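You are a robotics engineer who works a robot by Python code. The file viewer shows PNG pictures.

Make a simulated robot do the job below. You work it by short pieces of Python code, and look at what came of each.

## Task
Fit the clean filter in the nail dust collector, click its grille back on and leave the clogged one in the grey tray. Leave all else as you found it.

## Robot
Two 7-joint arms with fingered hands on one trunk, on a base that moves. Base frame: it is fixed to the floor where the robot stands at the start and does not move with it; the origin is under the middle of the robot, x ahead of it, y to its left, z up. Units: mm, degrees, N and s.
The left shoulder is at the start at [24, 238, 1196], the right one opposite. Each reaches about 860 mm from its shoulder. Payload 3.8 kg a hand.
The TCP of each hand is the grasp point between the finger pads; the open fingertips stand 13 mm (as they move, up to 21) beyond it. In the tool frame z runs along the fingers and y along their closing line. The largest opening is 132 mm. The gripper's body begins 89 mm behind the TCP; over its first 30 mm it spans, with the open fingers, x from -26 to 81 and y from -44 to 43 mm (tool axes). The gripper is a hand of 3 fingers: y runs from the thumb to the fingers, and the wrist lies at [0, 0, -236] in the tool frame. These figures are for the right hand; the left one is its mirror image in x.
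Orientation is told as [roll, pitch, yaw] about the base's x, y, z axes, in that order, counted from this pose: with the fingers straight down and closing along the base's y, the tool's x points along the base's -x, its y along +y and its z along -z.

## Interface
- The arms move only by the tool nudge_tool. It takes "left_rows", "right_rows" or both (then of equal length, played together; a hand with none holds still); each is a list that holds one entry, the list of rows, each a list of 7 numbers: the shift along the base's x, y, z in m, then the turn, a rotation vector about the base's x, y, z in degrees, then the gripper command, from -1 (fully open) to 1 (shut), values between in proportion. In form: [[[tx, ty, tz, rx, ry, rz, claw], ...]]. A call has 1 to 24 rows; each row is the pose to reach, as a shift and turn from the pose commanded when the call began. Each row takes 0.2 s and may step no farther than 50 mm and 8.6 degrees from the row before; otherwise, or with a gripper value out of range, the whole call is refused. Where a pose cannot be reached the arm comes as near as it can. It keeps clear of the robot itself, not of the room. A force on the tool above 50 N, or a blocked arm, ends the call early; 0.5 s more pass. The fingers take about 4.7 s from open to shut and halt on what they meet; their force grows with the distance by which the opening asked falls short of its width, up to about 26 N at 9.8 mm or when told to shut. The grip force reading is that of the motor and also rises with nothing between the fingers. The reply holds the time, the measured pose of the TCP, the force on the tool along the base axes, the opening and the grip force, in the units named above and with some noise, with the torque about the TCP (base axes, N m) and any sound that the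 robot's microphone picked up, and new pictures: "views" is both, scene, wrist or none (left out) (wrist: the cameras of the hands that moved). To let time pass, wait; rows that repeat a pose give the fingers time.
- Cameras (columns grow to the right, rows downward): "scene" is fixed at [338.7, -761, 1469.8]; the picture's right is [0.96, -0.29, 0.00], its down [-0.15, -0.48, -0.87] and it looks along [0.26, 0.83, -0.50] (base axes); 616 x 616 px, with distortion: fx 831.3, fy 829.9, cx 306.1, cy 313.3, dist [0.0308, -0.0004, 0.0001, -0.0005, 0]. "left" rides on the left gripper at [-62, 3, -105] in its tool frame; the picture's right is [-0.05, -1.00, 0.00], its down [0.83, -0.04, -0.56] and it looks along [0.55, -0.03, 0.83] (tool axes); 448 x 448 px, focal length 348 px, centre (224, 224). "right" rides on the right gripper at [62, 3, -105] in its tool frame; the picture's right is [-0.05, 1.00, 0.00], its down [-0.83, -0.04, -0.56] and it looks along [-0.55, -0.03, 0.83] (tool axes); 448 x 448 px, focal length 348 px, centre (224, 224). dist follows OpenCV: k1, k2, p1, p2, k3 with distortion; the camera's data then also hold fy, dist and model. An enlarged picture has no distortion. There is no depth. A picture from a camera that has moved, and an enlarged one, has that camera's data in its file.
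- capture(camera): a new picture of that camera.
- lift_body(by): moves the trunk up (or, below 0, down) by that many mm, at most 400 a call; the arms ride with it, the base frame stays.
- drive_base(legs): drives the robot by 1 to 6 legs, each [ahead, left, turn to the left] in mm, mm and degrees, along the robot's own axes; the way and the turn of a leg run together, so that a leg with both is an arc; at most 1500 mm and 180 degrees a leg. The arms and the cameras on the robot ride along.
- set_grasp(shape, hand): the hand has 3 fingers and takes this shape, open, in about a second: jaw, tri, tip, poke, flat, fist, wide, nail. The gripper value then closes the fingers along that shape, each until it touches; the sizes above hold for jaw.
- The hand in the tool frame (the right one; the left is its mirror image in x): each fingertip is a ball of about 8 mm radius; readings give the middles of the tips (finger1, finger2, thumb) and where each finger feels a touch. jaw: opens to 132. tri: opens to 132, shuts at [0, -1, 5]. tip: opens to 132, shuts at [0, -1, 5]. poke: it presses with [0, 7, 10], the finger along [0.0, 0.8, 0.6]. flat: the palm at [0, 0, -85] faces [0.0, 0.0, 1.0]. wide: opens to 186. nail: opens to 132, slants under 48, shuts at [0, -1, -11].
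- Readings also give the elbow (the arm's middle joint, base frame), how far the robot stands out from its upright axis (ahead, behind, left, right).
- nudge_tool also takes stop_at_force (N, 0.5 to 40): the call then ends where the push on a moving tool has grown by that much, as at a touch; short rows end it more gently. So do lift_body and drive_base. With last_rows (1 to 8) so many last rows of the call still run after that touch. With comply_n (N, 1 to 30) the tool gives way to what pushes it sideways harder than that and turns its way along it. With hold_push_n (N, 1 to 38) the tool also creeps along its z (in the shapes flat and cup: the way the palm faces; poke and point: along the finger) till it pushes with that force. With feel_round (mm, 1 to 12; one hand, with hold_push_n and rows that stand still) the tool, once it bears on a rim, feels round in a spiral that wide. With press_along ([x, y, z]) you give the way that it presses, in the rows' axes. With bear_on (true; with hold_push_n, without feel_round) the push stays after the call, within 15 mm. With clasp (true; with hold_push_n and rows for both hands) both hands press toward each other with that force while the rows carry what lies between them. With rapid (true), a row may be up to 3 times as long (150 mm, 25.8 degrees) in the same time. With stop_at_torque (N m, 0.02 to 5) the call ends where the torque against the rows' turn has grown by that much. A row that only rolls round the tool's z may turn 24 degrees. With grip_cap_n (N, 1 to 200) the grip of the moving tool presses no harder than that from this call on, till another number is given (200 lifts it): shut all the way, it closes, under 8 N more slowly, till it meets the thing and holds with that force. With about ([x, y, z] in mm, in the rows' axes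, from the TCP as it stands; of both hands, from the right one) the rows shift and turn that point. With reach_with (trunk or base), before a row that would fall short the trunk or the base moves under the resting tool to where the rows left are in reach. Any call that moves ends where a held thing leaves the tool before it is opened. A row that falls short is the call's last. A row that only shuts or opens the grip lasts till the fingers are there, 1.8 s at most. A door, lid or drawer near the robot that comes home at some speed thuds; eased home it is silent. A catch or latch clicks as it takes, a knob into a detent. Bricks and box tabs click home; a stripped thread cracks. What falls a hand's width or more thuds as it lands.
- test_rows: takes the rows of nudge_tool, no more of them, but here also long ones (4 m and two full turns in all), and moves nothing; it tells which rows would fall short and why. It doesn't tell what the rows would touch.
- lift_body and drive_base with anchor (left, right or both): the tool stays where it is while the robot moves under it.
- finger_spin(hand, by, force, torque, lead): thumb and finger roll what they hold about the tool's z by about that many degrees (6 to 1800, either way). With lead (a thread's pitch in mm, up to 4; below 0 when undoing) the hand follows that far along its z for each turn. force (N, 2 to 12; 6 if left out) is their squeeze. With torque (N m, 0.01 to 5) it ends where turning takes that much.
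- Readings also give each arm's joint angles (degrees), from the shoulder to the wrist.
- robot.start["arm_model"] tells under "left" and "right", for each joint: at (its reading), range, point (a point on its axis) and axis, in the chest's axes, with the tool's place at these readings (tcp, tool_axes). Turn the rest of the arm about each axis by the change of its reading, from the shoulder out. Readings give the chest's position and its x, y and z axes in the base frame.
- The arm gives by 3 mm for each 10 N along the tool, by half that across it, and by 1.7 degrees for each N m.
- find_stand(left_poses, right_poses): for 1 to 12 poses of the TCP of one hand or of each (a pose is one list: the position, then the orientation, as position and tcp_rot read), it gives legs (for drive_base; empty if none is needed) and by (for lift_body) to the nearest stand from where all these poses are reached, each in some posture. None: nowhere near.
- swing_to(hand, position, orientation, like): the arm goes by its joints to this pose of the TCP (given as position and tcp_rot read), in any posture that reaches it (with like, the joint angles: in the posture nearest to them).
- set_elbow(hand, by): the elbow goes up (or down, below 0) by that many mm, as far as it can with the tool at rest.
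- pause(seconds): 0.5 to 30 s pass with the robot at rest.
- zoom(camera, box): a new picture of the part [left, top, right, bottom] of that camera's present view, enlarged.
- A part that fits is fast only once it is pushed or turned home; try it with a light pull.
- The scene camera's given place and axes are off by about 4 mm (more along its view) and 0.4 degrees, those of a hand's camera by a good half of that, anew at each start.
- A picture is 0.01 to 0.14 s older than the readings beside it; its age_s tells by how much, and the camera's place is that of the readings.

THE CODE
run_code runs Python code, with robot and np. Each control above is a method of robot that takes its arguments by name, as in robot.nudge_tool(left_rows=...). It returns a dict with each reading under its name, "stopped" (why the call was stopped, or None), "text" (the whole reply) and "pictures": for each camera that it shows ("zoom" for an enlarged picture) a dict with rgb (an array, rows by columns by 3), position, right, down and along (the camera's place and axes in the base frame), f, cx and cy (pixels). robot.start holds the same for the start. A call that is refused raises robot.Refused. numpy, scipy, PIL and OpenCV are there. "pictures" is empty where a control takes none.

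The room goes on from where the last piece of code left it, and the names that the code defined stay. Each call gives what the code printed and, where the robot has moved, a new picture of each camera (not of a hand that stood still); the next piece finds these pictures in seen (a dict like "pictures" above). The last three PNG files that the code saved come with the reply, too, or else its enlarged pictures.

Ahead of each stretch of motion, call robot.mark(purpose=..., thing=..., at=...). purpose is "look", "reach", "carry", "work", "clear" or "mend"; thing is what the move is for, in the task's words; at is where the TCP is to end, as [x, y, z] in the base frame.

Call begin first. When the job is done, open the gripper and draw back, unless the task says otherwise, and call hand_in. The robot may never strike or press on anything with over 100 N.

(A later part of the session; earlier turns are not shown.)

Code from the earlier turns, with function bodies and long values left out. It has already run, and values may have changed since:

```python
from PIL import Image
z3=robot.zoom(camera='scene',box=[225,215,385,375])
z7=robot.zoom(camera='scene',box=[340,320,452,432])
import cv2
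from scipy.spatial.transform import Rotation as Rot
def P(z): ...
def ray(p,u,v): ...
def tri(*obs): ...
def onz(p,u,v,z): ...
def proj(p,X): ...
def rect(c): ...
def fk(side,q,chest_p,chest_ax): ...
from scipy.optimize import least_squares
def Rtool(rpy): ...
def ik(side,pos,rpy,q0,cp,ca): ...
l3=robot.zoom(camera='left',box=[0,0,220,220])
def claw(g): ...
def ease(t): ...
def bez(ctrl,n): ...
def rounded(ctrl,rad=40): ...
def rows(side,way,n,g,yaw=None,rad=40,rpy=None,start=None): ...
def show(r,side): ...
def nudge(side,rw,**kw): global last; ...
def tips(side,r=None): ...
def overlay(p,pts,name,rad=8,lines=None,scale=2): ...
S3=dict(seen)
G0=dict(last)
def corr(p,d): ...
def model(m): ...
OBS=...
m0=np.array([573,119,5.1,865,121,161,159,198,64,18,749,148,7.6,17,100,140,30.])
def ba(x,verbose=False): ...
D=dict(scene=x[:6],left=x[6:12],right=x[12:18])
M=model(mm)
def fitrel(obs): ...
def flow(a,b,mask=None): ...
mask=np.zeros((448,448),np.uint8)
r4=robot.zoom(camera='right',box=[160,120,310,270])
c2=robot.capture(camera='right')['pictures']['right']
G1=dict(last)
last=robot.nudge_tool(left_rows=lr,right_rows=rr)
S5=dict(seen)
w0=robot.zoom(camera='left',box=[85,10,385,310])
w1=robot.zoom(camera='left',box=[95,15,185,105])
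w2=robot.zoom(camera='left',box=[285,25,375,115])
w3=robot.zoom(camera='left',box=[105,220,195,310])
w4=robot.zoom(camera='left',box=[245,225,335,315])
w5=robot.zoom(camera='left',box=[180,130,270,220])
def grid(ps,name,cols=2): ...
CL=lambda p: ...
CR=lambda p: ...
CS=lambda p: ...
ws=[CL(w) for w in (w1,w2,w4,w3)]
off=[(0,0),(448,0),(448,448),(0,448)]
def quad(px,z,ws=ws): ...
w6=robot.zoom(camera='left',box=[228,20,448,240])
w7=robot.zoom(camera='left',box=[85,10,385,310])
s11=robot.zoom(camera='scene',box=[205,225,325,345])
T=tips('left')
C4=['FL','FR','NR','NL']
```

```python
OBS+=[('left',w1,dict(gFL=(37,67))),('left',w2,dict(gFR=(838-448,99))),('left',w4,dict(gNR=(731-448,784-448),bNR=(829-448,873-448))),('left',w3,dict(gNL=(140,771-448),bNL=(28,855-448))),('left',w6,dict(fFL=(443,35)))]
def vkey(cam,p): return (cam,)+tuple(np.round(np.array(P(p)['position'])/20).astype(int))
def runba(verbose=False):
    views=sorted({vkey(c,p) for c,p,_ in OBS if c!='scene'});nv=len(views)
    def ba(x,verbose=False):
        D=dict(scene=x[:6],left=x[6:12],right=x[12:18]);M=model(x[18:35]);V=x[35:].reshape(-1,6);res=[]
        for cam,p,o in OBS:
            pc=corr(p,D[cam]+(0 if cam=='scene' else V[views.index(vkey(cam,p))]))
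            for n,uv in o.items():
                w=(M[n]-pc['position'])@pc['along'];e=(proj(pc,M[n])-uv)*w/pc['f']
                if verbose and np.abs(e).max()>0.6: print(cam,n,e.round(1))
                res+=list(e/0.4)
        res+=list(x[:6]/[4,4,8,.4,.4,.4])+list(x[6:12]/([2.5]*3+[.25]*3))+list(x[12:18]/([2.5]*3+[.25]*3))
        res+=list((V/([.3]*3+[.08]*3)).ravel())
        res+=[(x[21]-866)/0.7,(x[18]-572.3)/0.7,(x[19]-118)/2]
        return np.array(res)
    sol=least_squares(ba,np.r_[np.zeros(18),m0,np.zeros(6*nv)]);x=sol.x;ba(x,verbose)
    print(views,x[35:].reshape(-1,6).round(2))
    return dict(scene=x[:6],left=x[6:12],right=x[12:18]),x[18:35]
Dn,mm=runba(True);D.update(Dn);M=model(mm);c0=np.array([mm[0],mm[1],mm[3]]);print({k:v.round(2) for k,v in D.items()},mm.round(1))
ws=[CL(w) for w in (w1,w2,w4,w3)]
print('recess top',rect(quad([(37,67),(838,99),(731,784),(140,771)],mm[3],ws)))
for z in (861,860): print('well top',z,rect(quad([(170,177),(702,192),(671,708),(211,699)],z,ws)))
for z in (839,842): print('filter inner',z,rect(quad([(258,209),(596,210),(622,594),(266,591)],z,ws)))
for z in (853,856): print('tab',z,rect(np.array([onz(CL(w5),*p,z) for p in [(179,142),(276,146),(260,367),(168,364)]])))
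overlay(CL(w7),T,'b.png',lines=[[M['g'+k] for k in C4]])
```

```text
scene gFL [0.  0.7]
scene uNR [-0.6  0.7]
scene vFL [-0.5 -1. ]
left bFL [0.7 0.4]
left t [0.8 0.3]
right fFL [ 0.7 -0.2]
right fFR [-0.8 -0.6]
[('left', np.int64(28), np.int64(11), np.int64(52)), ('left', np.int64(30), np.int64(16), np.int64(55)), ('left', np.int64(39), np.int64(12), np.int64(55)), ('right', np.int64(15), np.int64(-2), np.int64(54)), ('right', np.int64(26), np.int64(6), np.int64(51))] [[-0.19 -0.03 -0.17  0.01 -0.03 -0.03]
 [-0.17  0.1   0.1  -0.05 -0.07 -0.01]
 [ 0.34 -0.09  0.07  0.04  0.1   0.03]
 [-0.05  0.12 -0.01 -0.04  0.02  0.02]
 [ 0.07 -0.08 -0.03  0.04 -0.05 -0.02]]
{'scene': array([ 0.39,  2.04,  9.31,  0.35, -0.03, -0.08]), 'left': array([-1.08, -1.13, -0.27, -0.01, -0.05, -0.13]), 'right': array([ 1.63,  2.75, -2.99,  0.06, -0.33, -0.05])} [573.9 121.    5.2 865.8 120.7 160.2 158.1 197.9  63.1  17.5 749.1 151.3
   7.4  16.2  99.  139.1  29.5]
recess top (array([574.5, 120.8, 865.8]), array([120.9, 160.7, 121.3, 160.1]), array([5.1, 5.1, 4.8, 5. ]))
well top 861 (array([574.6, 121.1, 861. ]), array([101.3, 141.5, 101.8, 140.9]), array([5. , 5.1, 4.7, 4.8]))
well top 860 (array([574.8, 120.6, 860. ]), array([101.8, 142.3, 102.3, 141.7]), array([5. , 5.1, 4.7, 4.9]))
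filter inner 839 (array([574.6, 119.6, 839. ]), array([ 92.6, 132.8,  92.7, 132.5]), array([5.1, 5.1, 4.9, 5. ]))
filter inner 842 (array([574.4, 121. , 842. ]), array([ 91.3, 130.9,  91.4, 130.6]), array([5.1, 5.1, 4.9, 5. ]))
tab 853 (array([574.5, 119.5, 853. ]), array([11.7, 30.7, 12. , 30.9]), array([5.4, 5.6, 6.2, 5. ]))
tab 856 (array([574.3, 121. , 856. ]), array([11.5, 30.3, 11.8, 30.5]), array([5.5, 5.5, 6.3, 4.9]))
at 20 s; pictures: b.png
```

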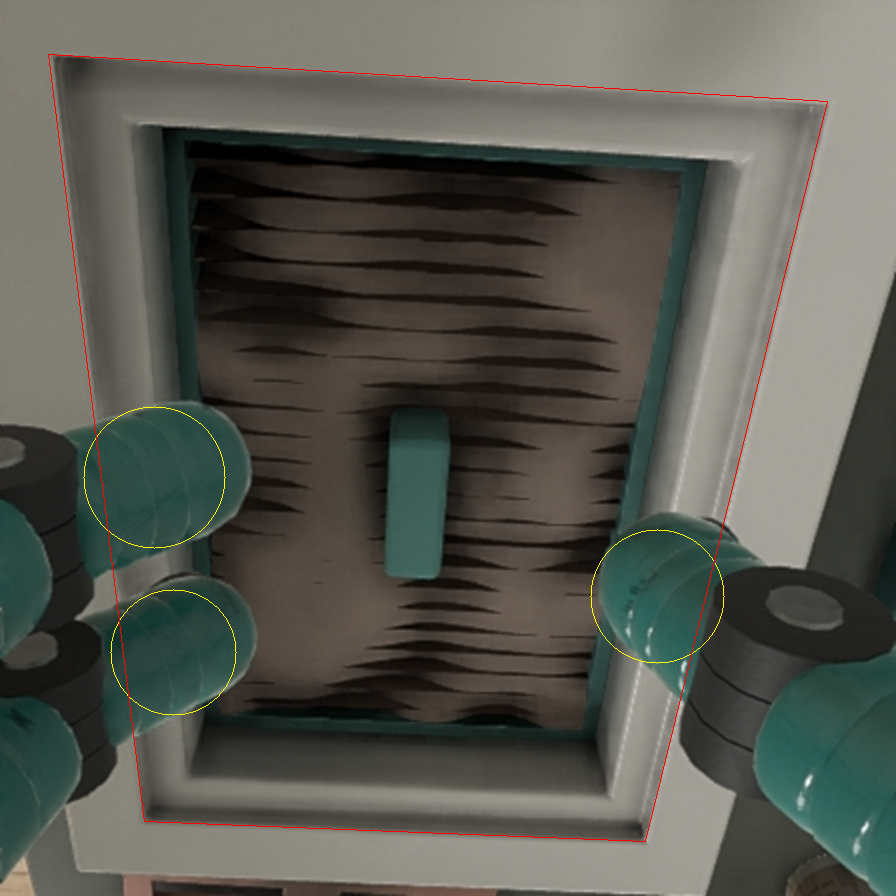

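```python
robot.mark(purpose='reach',thing='clogged filter',at=[573.3,120.8,856])
nudge('left',rows('left',[[573.3,120.8,900],[573.3,120.8,872]],8,claw(30),yaw=95.1,rad=25))
w8=robot.zoom(camera='left',box=[140,100,320,280])
```

```text
t 21.5 stopped None
  left_position [573.9, 120.6, 871.2]
  left_tcp_rot [0.0, 0.1, 95.3]
  left_ft_force [-0.6, 0.0, 0.5]
  left_wrist_torque [-0.01, -0.02, 0.02]
  left_finger_gap 30.4
  left_grasp_force 0.0
  left_shape jaw
  left_fingertips [[-12.4, 22.3, 5.7], [12.3, 22.6, 5.2], [-0.3, -24.0, 3.5]]
  left_joint angles [71.7, 63.9, -72.8, 115.6, -99.2, 80.1, 72.5]
  left_elbow [433.1, 380.7, 1162.9]
  >> left joints allow a turn about the tool's z of: [240.0, -100.0]
at 22 s; pictures: scene, left, 070_zoom.png
```

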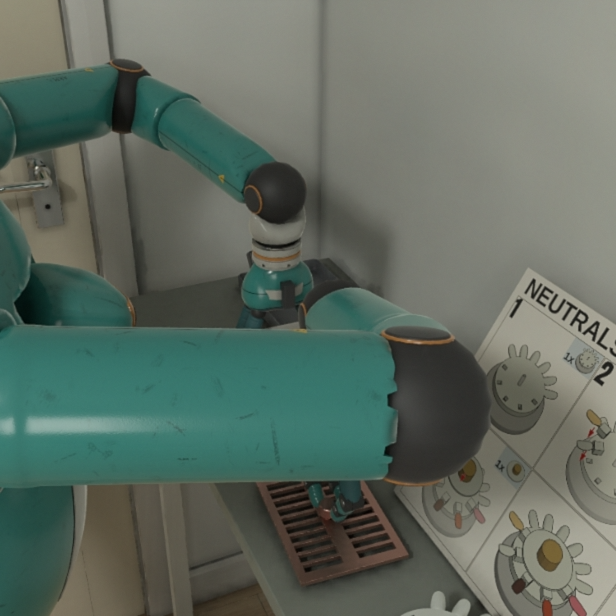

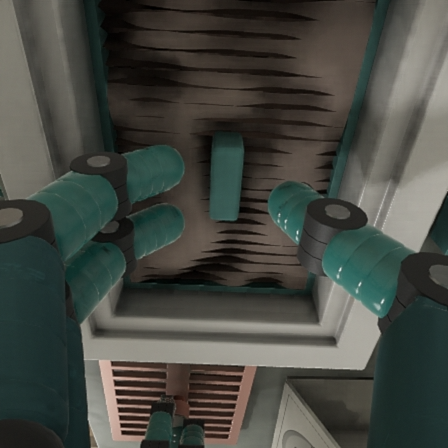

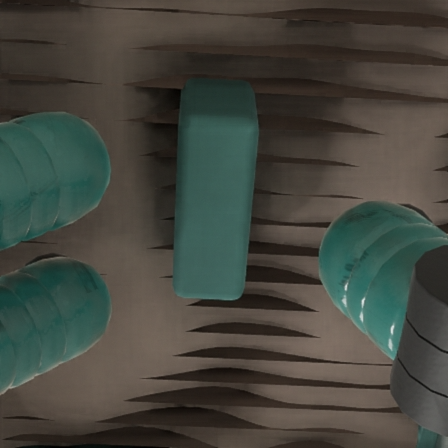

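```python
S6=dict(seen)
for z in (853,855,857): print('tab',z,rect(np.array([onz(CL(w8),*p,z) for p in [(178,122),(259,126),(243,300),(173,297)]])))
print([tri((CL(w8),*a),(CL(w5),*b)) for a,b in [((243,300),(260,367)),((173,297),(168,364))]])
nudge('left',[[[0,0,-z/1000,0,0,0,claw(24)] for z in (4,9,13,15.5,17,18.5)]],stop_at_force=2)
w9=robot.zoom(camera='left',box=[140,100,320,280])
```

```text
tab 853 (array([575.1, 118.4, 853. ]), array([12.2, 31.3, 12. , 31.3]), array([5.2, 4.9, 5.3, 5.5]))
tab 855 (array([575. , 119.5, 855. ]), array([12. , 30.9, 11.7, 30.8]), array([5.3, 5.2, 4.9, 5.6]))
tab 857 (array([574.8, 120.5, 857. ]), array([11.8, 30.4, 11.5, 30.3]), array([5.4, 5.1, 5. , 5.5]))
[(array([579.4, 117.5, 875.1]), [0.0, 0.0]), (array([569.6, 112.7, 868.9]), [0.4, 0.4])]
t 23.2 stopped stopped in row 6 (left hand): the force on the tool changed by as much as was asked; the commanded pose now lies on the row's line, as far along as the tool got
  left_position [572.6, 120.4, 856.2]
  left_tcp_rot [-0.1, 0.1, 95.3]
  left_ft_force [-0.8, 0.7, 1.8]
  left_wrist_torque [0.0, -0.04, 0.01]
  left_finger_gap 24.0
  left_grasp_force 0.1
  left_shape jaw
  left_fingertips [[-11.5, 19.3, 4.9], [11.5, 19.4, 5.2], [-0.2, -21.2, 3.9]]
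  left_touch [None, None, [-0.5, -23.5, 12.7]]
  left_joint angles [70.2, 63.1, -73.5, 114.9, -101.1, 78.9, 72.5]
  left_elbow [429.7, 380.5, 1153.1]
  >> left joints allow a turn about the tool's z of: [240.0, -100.0]
  >> stopped in row 6 (left hand): the force on the tool changed by as much as was asked; the commanded pose now lies on the row's line, as far along as the tool got
at 23 s; pictures: scene, left, 073_zoom.png
```

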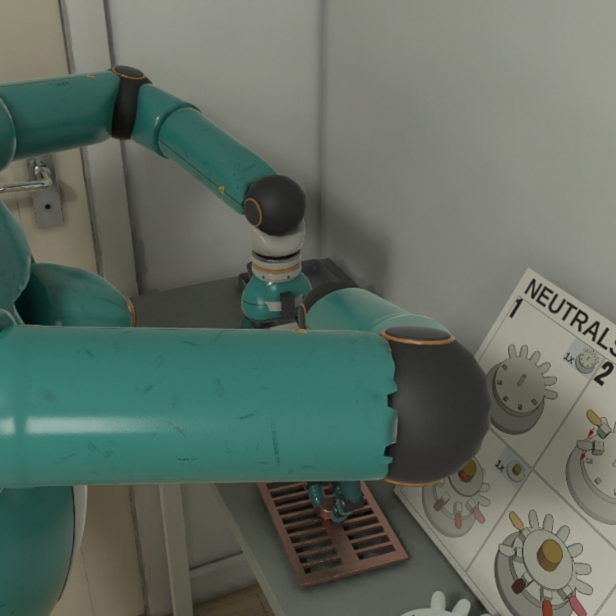

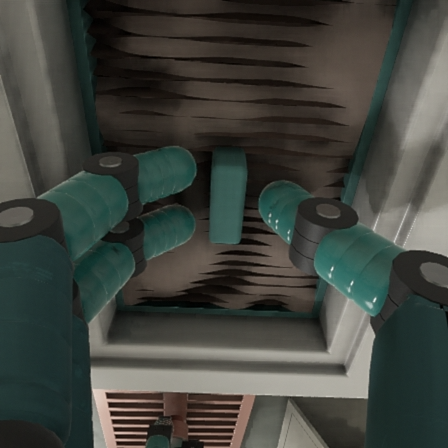

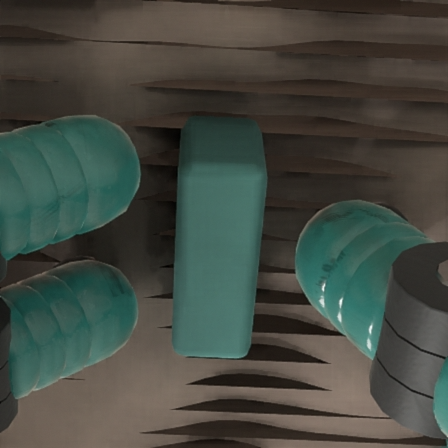

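```python
S7=dict(seen)
nudge('left',[[[0,0,0.0003,0,0,0,1]]*2],grip_cap_n=14)
w10=robot.zoom(camera='left',box=[140,100,320,280])
```

```text
t 25.3 stopped None
  left_position [572.6, 120.1, 856.0]
  left_tcp_rot [-0.1, 0.1, 95.3]
  left_ft_force [0.0, -0.8, 1.0]
  left_wrist_torque [0.0, 0.04, -0.01]
  left_finger_gap 9.5
  left_grasp_force 14.3
  left_shape jaw
  left_fingertips [[-12.4, 12.0, 5.0], [12.2, 11.9, 5.4], [0.0, -11.8, 3.7]]
  left_touch [[-12.2, 7.4, 4.8], [12.2, 7.4, 5.3], [-0.4, -5.1, 4.1]]
  left_joint angles [70.2, 63.0, -73.5, 114.9, -101.2, 78.9, 72.6]
  left_elbow [429.7, 380.5, 1153.1]
  >> left joints allow a turn about the tool's z of: [240.0, -100.0]
at 25 s; pictures: scene, left, 076_zoom.png
```

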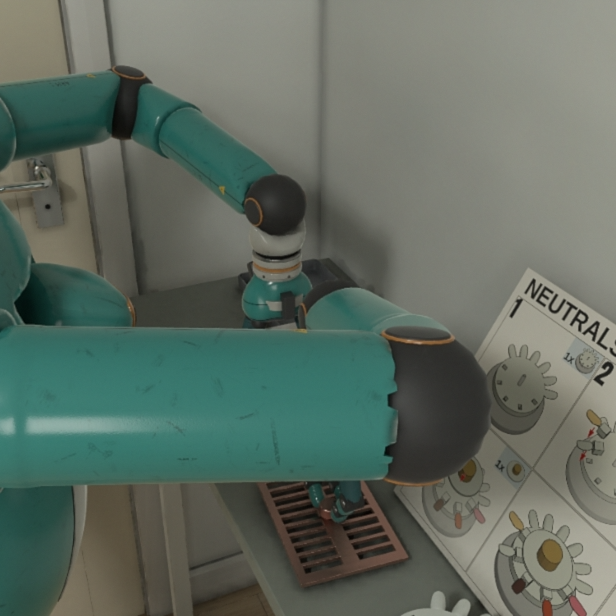

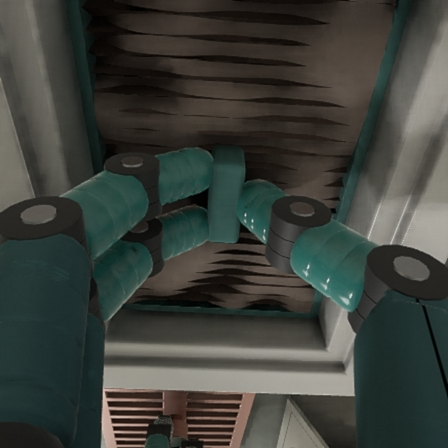

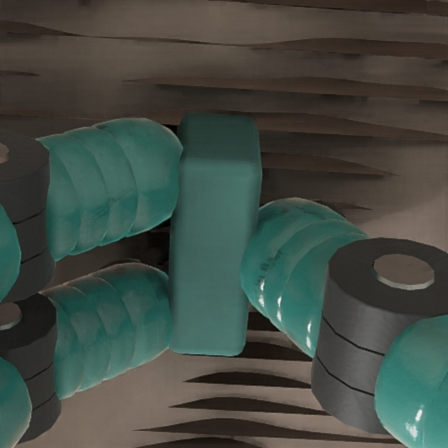

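```python
S8=dict(seen);F0=dict(last)
robot.mark(purpose='carry',thing='clogged filter',at=[572.6,120.1,916])
nudge('left',[[[0,0,z/1000,0,0,0,1] for z in (3,8,14,22,30,40,50,60)]],stop_at_force=8)
w11=robot.zoom(camera='left',box=[140,100,320,280])
m2=np.zeros((448,448),np.uint8);m2[5:140,100:370]=255;m2[250:310,150:300]=255
print(flow(S8['left'],robot.capture(camera='left')['pictures']['left'],m2))
```

```text
t 28.2 stopped None
  left_position [573.1, 120.4, 915.5]
  left_tcp_rot [0.0, 0.1, 95.3]
  left_ft_force [0.7, -0.7, 0.5]
  left_wrist_torque [-0.02, 0.01, 0.0]
  left_finger_gap 9.4
  left_grasp_force 14.0
  left_shape jaw
  left_fingertips [[-12.4, 12.0, 5.0], [11.3, 13.3, 5.7], [0.0, -11.8, 3.7]]
  left_touch [[-13.1, 6.8, 5.0], [12.1, 6.8, 4.4], [0.1, -6.5, 3.7]]
  left_joint angles [75.0, 66.2, -69.4, 117.6, -94.1, 84.0, 72.6]
  left_elbow [430.1, 381.1, 1186.3]
  >> left joints allow a turn about the tool's z of: [240.0, -100.0]
(array([-2.24, -0.37], dtype=float32), np.float32(48.56))
at 28 s; pictures: scene, left, 079_zoom.png
```

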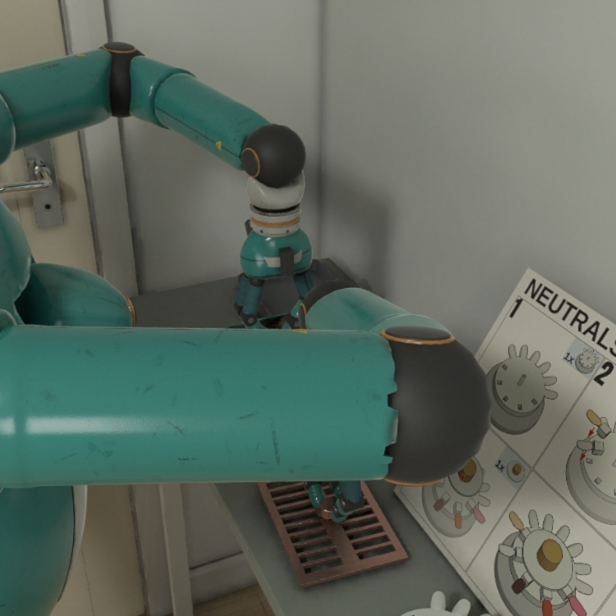

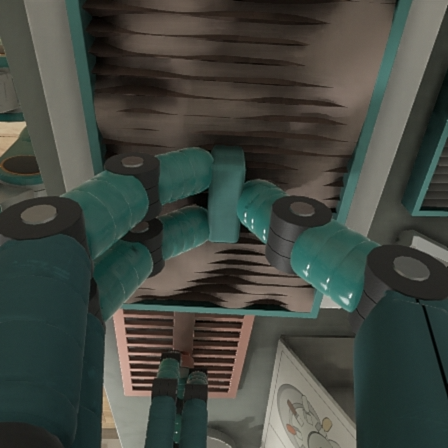

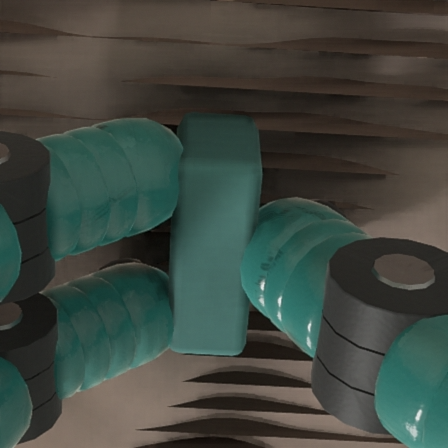

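```python
S9=dict(seen)
print(tri((CS(z3),548,357),(CL(l3),270,3)))
for zz in (824,827):
    t=np.array([onz(CS(z3),*p,zz) for p in [(46,228),(354,166),(556,360)]]);print('tray',t,(t[0]+t[2])/2,np.linalg.norm(np.diff(t,axis=0),axis=1))
    print(onz(CL(l3),340,388,zz),onz(CL(l3),277,-5,zz),onz(CL(l3),50,401,zz))
rw=rows('left',[[600,230,915],[683.5,384,900],[683.5,384,848]],15,1,yaw=97,rad=45)
print(robot.test_rows(left_rows=rw)['text']);print((np.array(rw[0])[:,:3]*1000+last['left_position']).round(0))
```

```text
(array([764.3, 297. , 828.9]), [0.4, 0.4])
tray [[597.8 477.8 824. ]
 [746.3 497.5 824. ]
 [770.1 301.5 824. ]] [683.95 389.65 824.  ] [149.80100133 197.43971232]
[619.9 280.5 824. ] [766.2 295.7 824. ] [606.2 411.5 824. ]
tray [[596.6 472.  827. ]
 [744.4 491.7 827. ]
 [768.1 296.6 827. ]] [682.35 384.3  827.  ] [149.10710915 196.53422094]
[621.5 280.  827. ] [766.2 295.1 827. ] [607.9 409.6 827. ]
every row is in reach
left fingertips at the last pose, as now bent (base frame): [[670.0, 394.0, 844.0], [672.0, 370.0, 844.0], [694.0, 385.0, 845.0]]
[[574. 124. 915.]
 [577. 136. 915.]
 [581. 154. 915.]
 [587. 176. 915.]
 [594. 203. 915.]
 [604. 232. 914.]
 [617. 261. 912.]
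 [633. 290. 909.]
 [648. 318. 906.]
 [662. 345. 904.]
 [675. 369. 898.]
 [683. 383. 882.]
 [683. 384. 864.]
 [683. 384. 852.]
 [684. 384. 848.]]
at 28 s; pictures: scene
```

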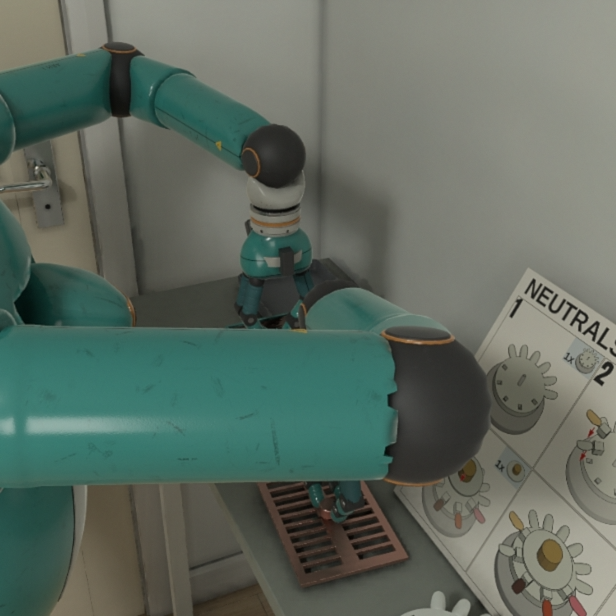

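```python
robot.mark(purpose='carry',thing='clogged filter',at=[683,384,835])
nudge('left',rows('left',[[600,230,915],[682.5,384,900],[682.5,384,846]],15,1,yaw=97,rad=45))
if not last['stopped']:
    nudge('left',[[[0,0,-z/1000,0,0,0,1] for z in (4,7.5,10,12,14,16)]],stop_at_force=2.5)
```

```text
t 31.6 stopped None
  left_position [684.6, 384.9, 845.1]
  left_tcp_rot [-0.1, -0.2, 96.8]
  left_ft_force [0.1, 0.1, -0.1]
  left_wrist_torque [0.01, 0.0, -0.02]
  left_finger_gap 10.1
  left_grasp_force 14.0
  left_shape jaw
  left_fingertips [[-12.4, 12.0, 5.0], [12.2, 11.8, 4.4], [-0.1, -12.1, 3.2]]
  left_touch [[-12.7, 6.5, 4.6], [11.7, 6.2, 4.5], [-0.3, -5.8, 3.5]]
  left_joint angles [65.0, 71.4, -69.6, 69.6, -88.2, 74.2, 18.4]
  left_elbow [394.3, 408.9, 1162.7]
  >> left joints allow a turn about the tool's z of: [190.0, -150.0]
t 33.3 stopped stopped in row 6 (left hand): the force on the tool changed by as much as was asked; the commanded pose now lies on the row's line, as far along as the tool got
  left_position [682.6, 383.0, 836.3]
  left_tcp_rot [-0.1, -0.2, 96.8]
  left_ft_force [-0.4, 0.8, 0.4]
  left_wrist_torque [-0.02, -0.05, 0.02]
  left_finger_gap 10.5
  left_grasp_force 14.4
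  left_shape jaw
  left_fingertips [[-12.4, 12.0, 5.0], [12.2, 11.8, 4.4], [-0.1, -12.1, 3.2]]
  left_touch [[-12.1, 6.1, 4.5], [11.9, 5.9, 3.9], [0.2, -6.3, 4.3]]
  left_joint angles [64.3, 70.7, -69.7, 69.0, -88.5, 73.3, 18.3]
  left_elbow [396.7, 410.4, 1157.4]
  >> left joints allow a turn about the tool's z of: [190.0, -150.0]
  >> stopped in row 6 (left hand): the force on the tool changed by as much as was asked; the commanded pose now lies on the row's line, as far along as the tool got
at 33 s; pictures: scene, left
```

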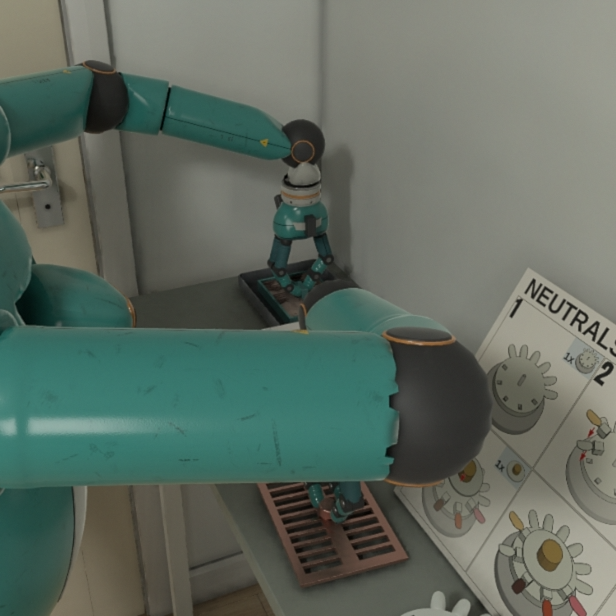

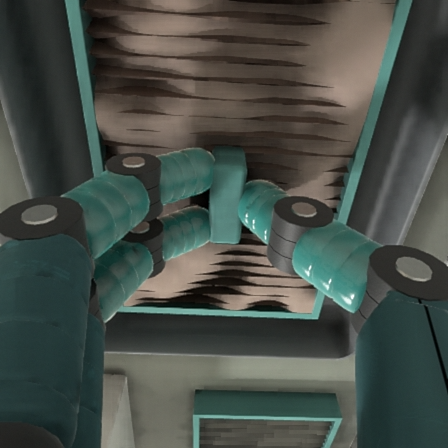

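```python
robot.mark(purpose='clear',thing='clogged filter',at=[682.6,383,885])
nudge('left',[[[0,0,0,0,0,0,claw(32)]]])
rw=rows('left',[[682.6,383,890],[747.8,150.5,890],[747.8,150.5,850]],15,claw(32),yaw=97.4,rad=35)
t=robot.test_rows(left_rows=rw)['text'];print(t)
if last['left_finger_gap']>25 and t.startswith('every'):
    robot.mark(purpose='reach',thing='clean filter',at=[747.8,150.5,834])
    nudge('left',rw)
    w12=robot.zoom(camera='left',box=[140,100,320,280])
```

```text
t 34.8 stopped None
  left_position [683.9, 385.0, 836.7]
  left_tcp_rot [-0.1, -0.2, 96.8]
  left_ft_force [-1.3, -0.2, 1.4]
  left_mean force [-0.06, -0.08, 0.71]
  left_wrist_torque [-0.02, 0.05, -0.04]
  left_finger_gap 32.5
  left_grasp_force 7.2
  left_shape jaw
  left_fingertips [[-11.3, 22.8, 5.6], [12.7, 23.2, 5.0], [0.0, -26.0, 4.3]]
  left_touch [[-7.7, 22.2, 15.2], [14.6, 21.5, 13.6], None]
  left_joint angles [64.3, 70.7, -69.7, 69.0, -88.5, 73.3, 18.3]
  left_elbow [396.7, 410.4, 1157.4]
  >> left joints allow a turn about the tool's z of: [190.0, -150.0]
every row is in reach
left fingertips at the last pose, as now bent (base frame): [[722.0, 158.0, 845.0], [725.0, 134.0, 845.0], [773.0, 153.0, 846.0]]
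t 38.9 stopped None
  left_position [745.9, 147.9, 850.7]
  left_tcp_rot [0.0, 0.0, 97.2]
  left_ft_force [-0.1, 0.6, 0.4]
  left_wrist_torque [-0.02, 0.02, -0.01]
  left_finger_gap 32.5
  left_grasp_force 0.1
  left_shape jaw
  left_fingertips [[-12.1, 23.6, 4.6], [12.4, 24.2, 4.8], [0.3, -24.6, 4.7]]
  left_joint angles [76.6, 46.1, -71.6, 66.6, -95.5, 80.2, 42.9]
  left_elbow [488.2, 297.8, 1141.8]
  >> left joints allow a turn about the tool's z of: [210.0, -130.0]
at 39 s; pictures: scene, left, 090_zoom.png
```

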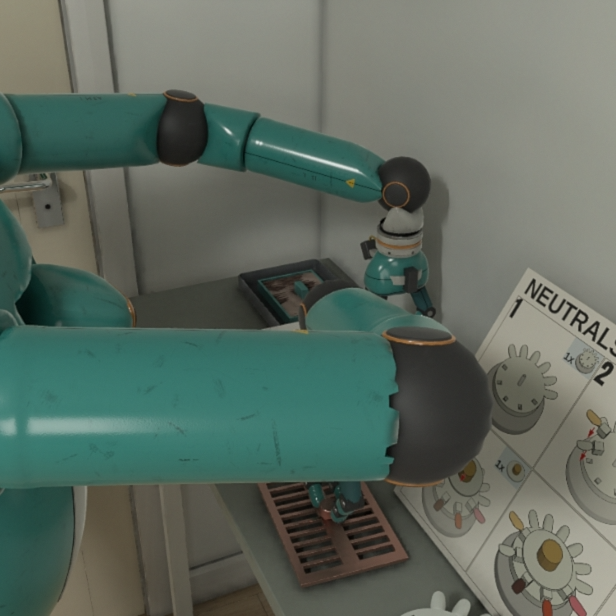

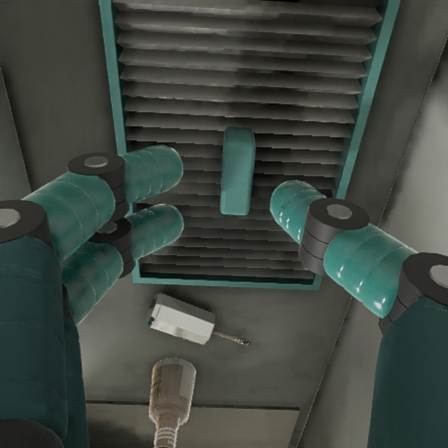

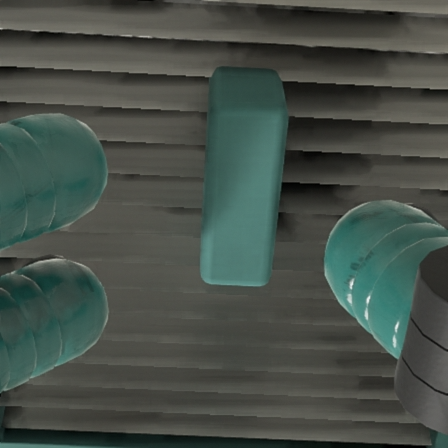

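```python
S10=dict(seen)
print(last['chest position'],F0['chest position'],G0['chest position'],G1['chest position'],last['robot x, y, heading'])
print({k:v for k,v in w12.items() if k not in('pictures',)})
print(P(w12)['position'],S10['left']['position'])
for z in (832,834): print('tab',z,rect(np.array([onz(CL(w12),*p,z) for p in [(207,107),(289,111),(270,287),(200,284)]])))
def edge(p,a,b,z,hw=4,n=25,pol=0):
    # subpixel fit of a colour edge between pixels a and b; returns points on plane z
    from scipy.ndimage import map_coordinates,gaussian_filter
    im=gaussian_filter(P(p)['rgb'].astype(float),(0.8,0.8,0));a=np.array(a,float);b=np.array(b,float)
    d=(b-a)/np.linalg.norm(b-a);nn=np.array([-d[1],d[0]]);ts=np.arange(-hw,hw+.01,.25);out=[]
    for s in np.linspace(0,1,n):
        q=a+(b-a)*s+ts[:,None]*nn
        v=np.array([map_coordinates(im[...,k],[q[:,1],q[:,0]],order=1,mode='nearest') for k in range(3)])
        g=np.linalg.norm(np.gradient(v,axis=1),axis=0);g=gaussian_filter(g,2);out.append(q[np.argmax(g)]+0.5)
    out=np.array(out,np.float32);vx,vy,x0,y0=cv2.fitLine(out,cv2.DIST_HUBER,0,.01,.01).ravel()
    e=[np.array([x0,y0])+np.array([vx,vy])*((pt-[x0,y0])@[vx,vy]) for pt in (a,b)]
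    return np.array(e) if z is None else np.array([onz(p,*q,z) for q in e])
def ang(E): 
    d=E[1]-E[0];return round((np.degrees(np.arctan2(d[1],d[0]))+45)%90-45,2)
pc=CL(S10['left'])
for a,b in [((99,5),(117,145)),((400,5),(346,192)),((137,283),(315,290))]:
    E=edge(pc,a,b,820.5);print(E,ang(E))
```

```text
[163.5, -85.7, 1183.0] [162.9, -85.7, 1183.4] [163.3, -85.7, 1183.2] [163.2, -85.7, 1183.2] [179.4, -83.9, -0.0]
{'stopped': None, 'text': '2.49 times; it has an f, cx and cy of its own', '2.49 times; it has an f, cx and cy of its own': ''}
[735.3 209.5 956. ] [735.3 209.5 956. ]
tab 832 (array([749.7, 149.6, 832. ]), array([12.2, 31.1, 11.9, 31. ]), array([7.5, 7.4, 7.2, 8. ]))
tab 834 (array([749.5, 150.6, 834. ]), array([12. , 30.5, 11.7, 30.6]), array([7.2, 7.3, 7.4, 7.9]))
[[693.8 199.2 820.5]
 [699.9 151.3 820.5]] 7.26
[[790.8 216.8 820.5]
 [799.6 147.6 820.5]] 7.25
[[711.2  75.9 820.5]
 [805.1  88.1 820.5]] 7.4
at 39 s; pictures: none, as the robot has not moved
```

```python
robot.mark(purpose='reach',thing='clean filter',at=[747.9,150.4,834])
nudge('left',[[[2.0*k/1000,2.5*k/1000,-z/1000,0,0,0.1*k,claw(24)] for k,z in ((.5,4),(.9,8.5),(1,13),(1,15.5),(1,17),(1,18.5))]],stop_at_force=2)
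w13=robot.zoom(camera='left',box=[140,100,320,280])
if last['left_position'][2]<836:
    nudge('left',[[[0,0,0.0003,0,0,0,1]]*2],grip_cap_n=14)
    w14=robot.zoom(camera='left',box=[140,100,320,280])
```

```text
t 40.9 stopped stopped in row 6 (left hand): the force on the tool changed by as much as was asked; the commanded pose now lies on the row's line, as far along as the tool got
  left_position [748.0, 151.9, 832.3]
  left_tcp_rot [0.0, 0.1, 97.7]
  left_ft_force [-0.6, 0.0, 1.1]
  left_wrist_torque [0.01, -0.01, 0.01]
  left_finger_gap 24.7
  left_grasp_force 0.0
  left_shape jaw
  left_fingertips [[-11.7, 20.0, 5.2], [11.5, 18.8, 5.3], [-0.4, -20.7, 4.0]]
  left_joint angles [75.5, 44.6, -72.0, 63.7, -96.1, 78.6, 41.8]
  left_elbow [490.0, 288.4, 1131.4]
  >> left joints allow a turn about the tool's z of: [210.0, -130.0]
  >> stopped in row 6 (left hand): the force on the tool changed by as much as was asked; the commanded pose now lies on the row's line, as far along as the tool got
t 42.5 stopped None
  left_position [747.9, 151.9, 832.7]
  left_tcp_rot [0.0, 0.1, 97.7]
  left_ft_force [0.6, -0.6, -0.9]
  left_wrist_torque [0.0, -0.01, 0.01]
  left_finger_gap 9.2
  left_grasp_force 14.0
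  left_shape jaw
  left_fingertips [[-12.0, 10.8, 5.2], [12.7, 10.2, 5.1], [-0.2, -13.7, 3.7]]
  left_touch [[-11.2, 5.0, 5.6], [10.4, 6.7, 5.7], [0.0, -6.7, 4.1]]
  left_joint angles [75.5, 44.7, -72.0, 63.9, -96.1, 78.6, 41.9]
  left_elbow [488.6, 291.8, 1131.5]
  >> left joints allow a turn about the tool's z of: [210.0, -130.0]
at 43 s; pictures: scene, left, 093_zoom.png, 095_zoom.png
```

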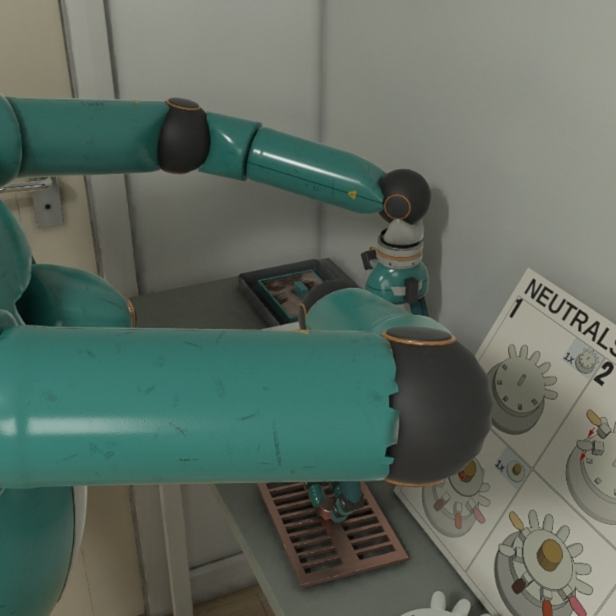

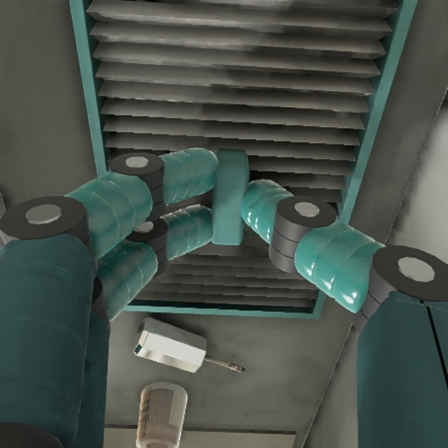

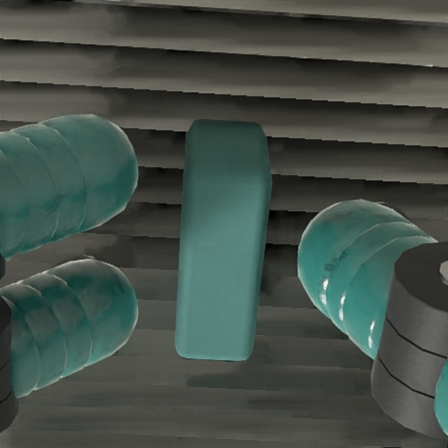

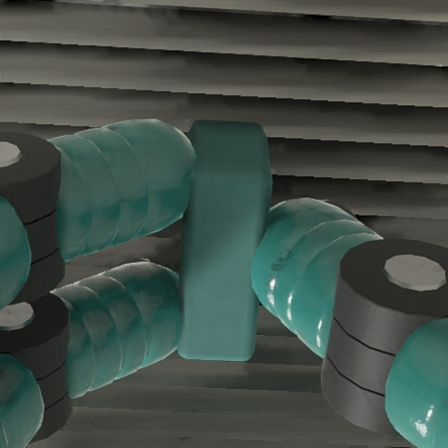

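```python
S11=dict(seen)
rw=rows('left',[[747.9,151.9,918],[571.7,120.8,918],[571.7,120.8,901]],15,1,yaw=95.3,rad=40)
print((np.array(rw[0])[:,:3]*1000+last['left_position']).round(0))
robot.mark(purpose='carry',thing='clean filter',at=[571.7,120.8,856])
nudge('left',rw);
```

```text
[[748. 152. 836.]
 [748. 152. 845.]
 [748. 152. 860.]
 [748. 152. 878.]
 [744. 151. 900.]
 [726. 148. 915.]
 [702. 144. 918.]
 [676. 139. 918.]
 [651. 135. 918.]
 [627. 131. 918.]
 [606. 127. 918.]
 [587. 124. 917.]
 [574. 121. 913.]
 [572. 121. 904.]
 [572. 121. 901.]]
t 45.8 stopped None
  left_position [572.0, 121.2, 901.9]
  left_tcp_rot [0.1, 0.0, 95.2]
  left_ft_force [-0.3, -0.4, -0.8]
  left_wrist_torque [0.02, -0.01, -0.02]
  left_finger_gap 9.2
  left_grasp_force 14.0
  left_shape jaw
  left_fingertips [[-12.0, 10.8, 5.2], [12.7, 10.2, 5.1], [-0.2, -13.7, 3.7]]
  left_touch [[-10.9, 4.8, 5.2], [11.2, 5.9, 4.2], [0.3, -6.9, 4.2]]
  left_joint angles [72.7, 65.3, -68.8, 117.3, -96.2, 84.0, 72.7]
  left_elbow [432.1, 385.5, 1172.2]
  >> left joints allow a turn about the tool's z of: [240.0, -100.0]
at 46 s; pictures: scene, left
```

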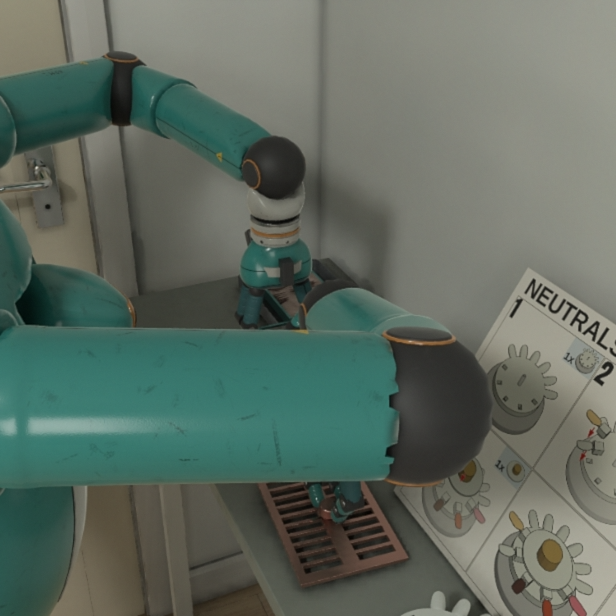

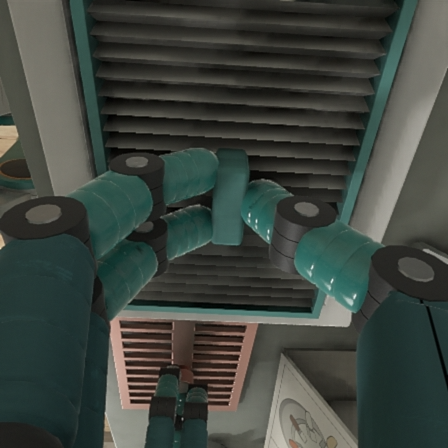

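```python
S12=dict(seen)
Rc=Rot.from_euler('z',5.1,degrees=True).as_matrix()
def loc(E): return ((np.array(E)-[574.5,120.8,0])@Rc).round(1)
def rep(pc,z,E): 
    for n,(a,b) in E.items():
        e=edge(pc,a,b,z,hw=3);print('  ',n,loc(e)[:,:2].tolist(),ang(e))
print('old in well (S7, open)');rep(CL(S7['left']),842,dict(L=((70,5),(92,150)),R=((412,5),(351,192)),N=((120,309),(312,317))))
print('old lifted');rep(CL(S9['left']),842+59.5,dict(L=((66,5),(91,150)),R=((411,5),(345,220)),N=((122,311),(315,319))))
pc=CL(robot.capture(camera='left')['pictures']['left'])
print('new');rep(pc,842+46+1,dict(L=((70,5),(94,155)),R=((417,5),(349,220)),N=((124,310),(315,319))))
print('body now');rep(pc,865.8,dict(L=((10,10),(46,185)),R=((440,115),(386,243)),N=((125,318),(345,327))))
print('body S9');rep(CL(S9['left']),865.8,dict(L=((28,10),(61,190)),R=((444,40),(372,228))))
print('body S7');rep(CL(S7['left']),865.8,dict(N=((105,385),(355,395))))
w15=robot.zoom(camera='left',box=[280,240,380,340])
w16=robot.zoom(camera='left',box=[0,0,200,200])
```

```text
old in well (S7, open)
   L [[-51.2, 56.4], [-51.4, 12.0]] 4.79
   R [[48.9, 61.8], [48.5, -0.2]] 4.72
   N [[-50.1, -71.1], [45.7, -71.8]] 4.67
old lifted
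   L [[-50.6, 57.5], [-50.6, 13.5]] 5.08
   R [[48.5, 63.0], [48.5, -11.2]] 5.1
   N [[-48.2, -69.3], [47.7, -70.0]] 4.67
new
   L [[-49.5, 59.0], [-49.6, 14.1]] 4.98
   R [[48.1, 64.3], [47.1, -7.8]] 4.3
   N [[-47.2, -64.8], [45.0, -65.2]] 4.85
body now
   L [[-79.2, 55.4], [-80.0, -10.9]] 4.41
   R [[80.5, 28.9], [79.9, -34.8]] 4.59
   N [[-56.0, -99.6], [74.3, -96.8]] 6.35
body S9
   L [[-79.7, 53.1], [-80.0, -23.2]] 4.89
   R [[81.8, 52.1], [78.3, -37.2]] 2.88
body S7
   N [[-54.7, -100.2], [68.1, -102.1]] 4.25
at 46 s; pictures: 100_zoom.png, 101_zoom.png
```

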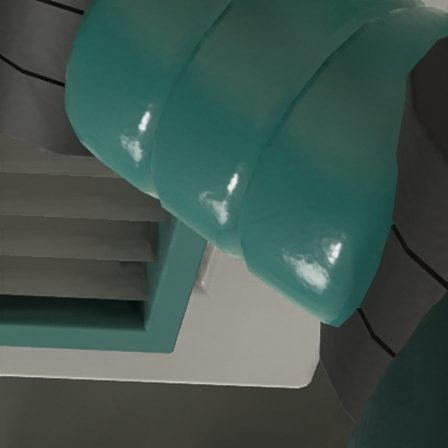

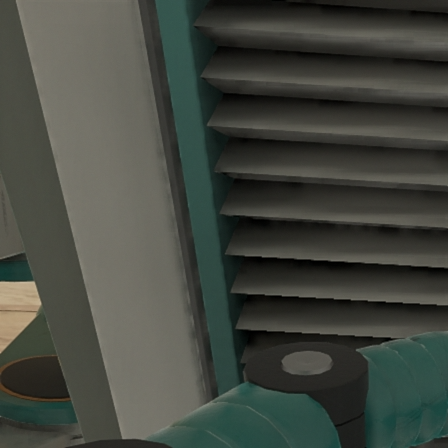

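```python
w17=robot.zoom(camera='left',box=[248,0,448,200])
w18=robot.zoom(camera='left',box=[100,260,200,360])
w19=robot.zoom(camera='left',box=[140,100,320,280])
print(flow(w14,w19))
zf=889.3
print('corner filter',loc(onz(CL(w15),174,353,zf)),'recess',loc(onz(CL(w15),205,294,865.8)),'body',loc(onz(CL(w15),311,388,865.8)))
rep(CL(w15),zf,dict(fN=((5,345),(168,352)),fR=((176,345),(206,245))));rep(CL(w15),865.8,dict(bN=((5,374),(300,387))))
rep(CL(w16),zf,dict(fL=((155,5),(217,380))));rep(CL(w16),865.8,dict(bL=((20,5),(115,430)),rL=((139,5),(208,390))))
print('tab',loc(rect(np.array([onz(CL(w19),*p,zf+13.5) for p in [(184,168),(272,172),(253,362),(178,359)]]))[0]))
print('ref body corner',loc(onz(CL(w4),829-448,873-448,865.8)),'ref recess',loc(onz(CL(w4),731-448,784-448,865.8)),'ref well',loc(onz(CL(w4),671-448,708-448,861)))
grid([w17,w18,w19],'a.png')
```

```text
(array([-0.15, -0.02], dtype=float32), np.float32(2.53))
corner filter [ 46.7 -64.8 889.3] recess [ 59.1 -80.1 865.8] body [ 77.  -96.8 865.8]
   fN [[28.3, -64.9], [46.1, -64.9]] 5.17
   fR [[46.6, -63.5], [46.8, -48.5]] 4.6
   bN [[36.1, -96.9], [75.6, -97.0]] 4.94
   fL [[-49.4, 59.7], [-49.5, 8.6]] 4.94
   bL [[-79.2, 57.5], [-79.4, -14.7]] 4.93
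   rL [[-60.9, 58.5], [-60.7, -5.0]] 5.32
tab [ -1.3   2.8 902.8]
ref body corner [ 78.8 -98.4 865.8] ref recess [ 60.6 -80.7 865.8] ref well [ 50.9 -70.7 861. ]
at 46 s; pictures: a.png
```

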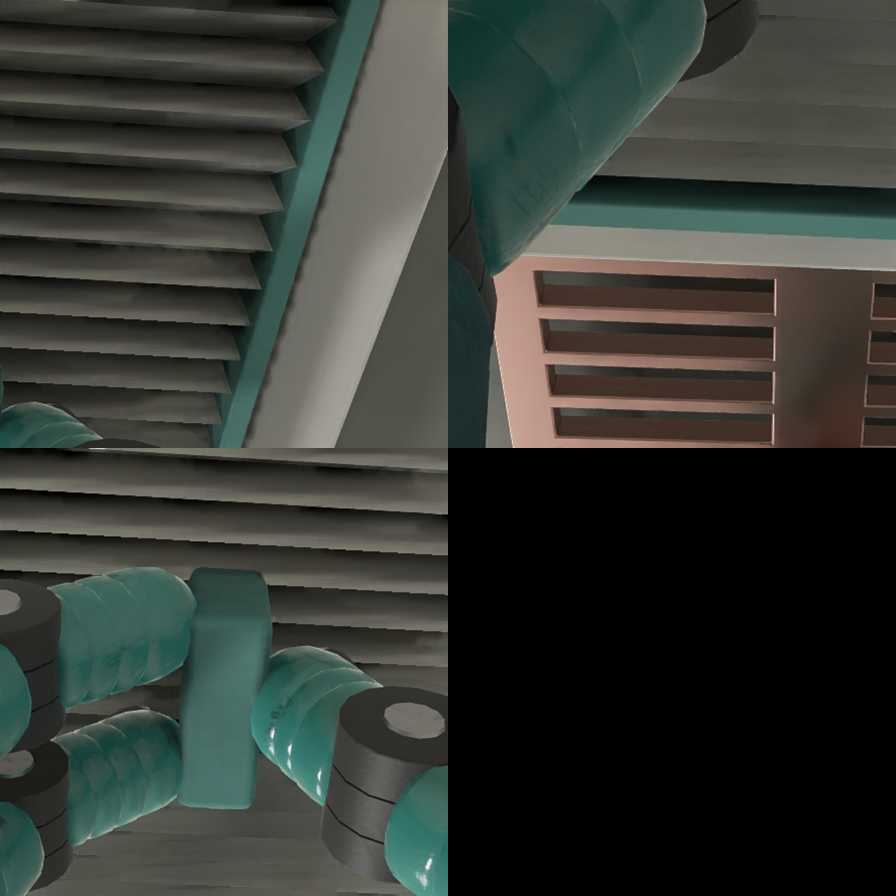

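```python
robot.mark(purpose='carry',thing='clean filter',at=[572.3,120.5,855])
zs=(3,7,11,15,19,24,29,34,39,43,46,48,50)
nudge('left',[[[0.3*min(1,z/7)/1000,-0.7*min(1,z/7)/1000,-z/1000,0,0,0,1] for z in zs]],stop_at_force=4);
```

```text
t 48.8 stopped stopped in row 12 (left hand): the force on the tool changed by as much as was asked; the commanded pose now lies on the row's line, as far along as the tool got
  left_position [572.0, 120.1, 856.1]
  left_tcp_rot [0.1, 0.0, 95.2]
  left_ft_force [-0.7, -0.1, 0.6]
  left_wrist_torque [0.02, -0.02, -0.01]
  left_finger_gap 9.3
  left_grasp_force 13.6
  left_shape jaw
  left_fingertips [[-12.0, 10.8, 5.2], [12.7, 10.2, 5.1], [-0.2, -13.7, 3.7]]
  left_touch [[-11.7, 5.7, 5.5], [12.6, 6.2, 5.7], [0.1, -6.5, 4.2]]
  left_joint angles [68.6, 62.7, -71.2, 115.0, -101.7, 80.5, 72.3]
  left_elbow [430.8, 378.9, 1147.5]
  >> left joints allow a turn about the tool's z of: [240.0, -100.0]
  >> stopped in row 12 (left hand): the force on the tool changed by as much as was asked; the commanded pose now lies on the row's line, as far along as the tool got
at 49 s; pictures: scene, left
```

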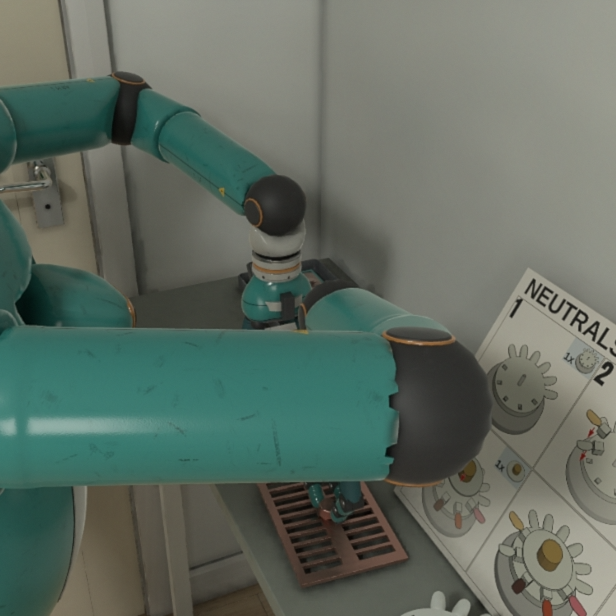

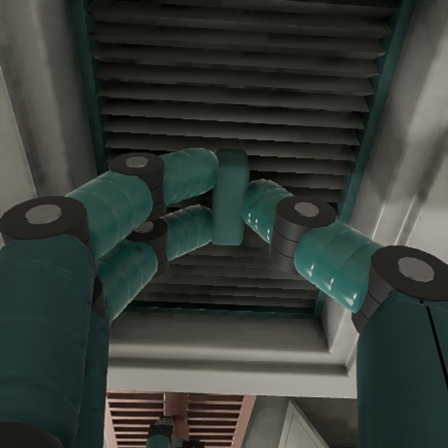

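```python
S13=dict(seen);show(last,'right')
c3=robot.capture(camera='right')['pictures']['right']
print(flow(c2,c3,mask),flow(S5['right'],c3,mask))
r5=robot.zoom(camera='right',box=[160,120,310,270])
s12=robot.zoom(camera='scene',box=[250,440,420,610])
grid([S3['right'],c2,S5['right'],c3],'a.png');grid([r4,r5],'b.png');overlay(s12,[],'c.png',scale=1)
```

```text
t 48.8 stopped stopped in row 12 (left hand): the force on the tool changed by as much as was asked; the commanded pose now lies on the row's line, as far along as the tool got
  right_position [570.6, -109.0, 833.7]
  right_tcp_rot [0.1, 0.2, 5.2]
  right_ft_force [-0.5, 0.4, -0.7]
  right_wrist_torque [0.0, 0.0, 0.02]
  right_finger_gap 11.3
  right_grasp_force 26.2
  right_shape jaw
  right_fingertips [[12.3, 14.8, 5.7], [-11.8, -4.7, -3.3], [0.3, -15.0, 4.3]]
  right_touch [[10.2, 11.5, 4.8], None, [1.0, -9.0, 3.9]]
  right_joint angles [88.6, 34.1, -91.1, 100.9, 83.0, -71.0, -9.1]
  right_elbow [521.9, -388.6, 1171.5]
  >> left joints allow a turn about the tool's z of: [240.0, -100.0]
  >> stopped in row 12 (left hand): the force on the tool changed by as much as was asked; the commanded pose now lies on the row's line, as far along as the tool got
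(array([-1.92, -0.19], dtype=float32), np.float32(5.1)) (array([-0.25, -0.61], dtype=float32), np.float32(2.9))
at 49 s; pictures: a.png, b.png, c.png
```

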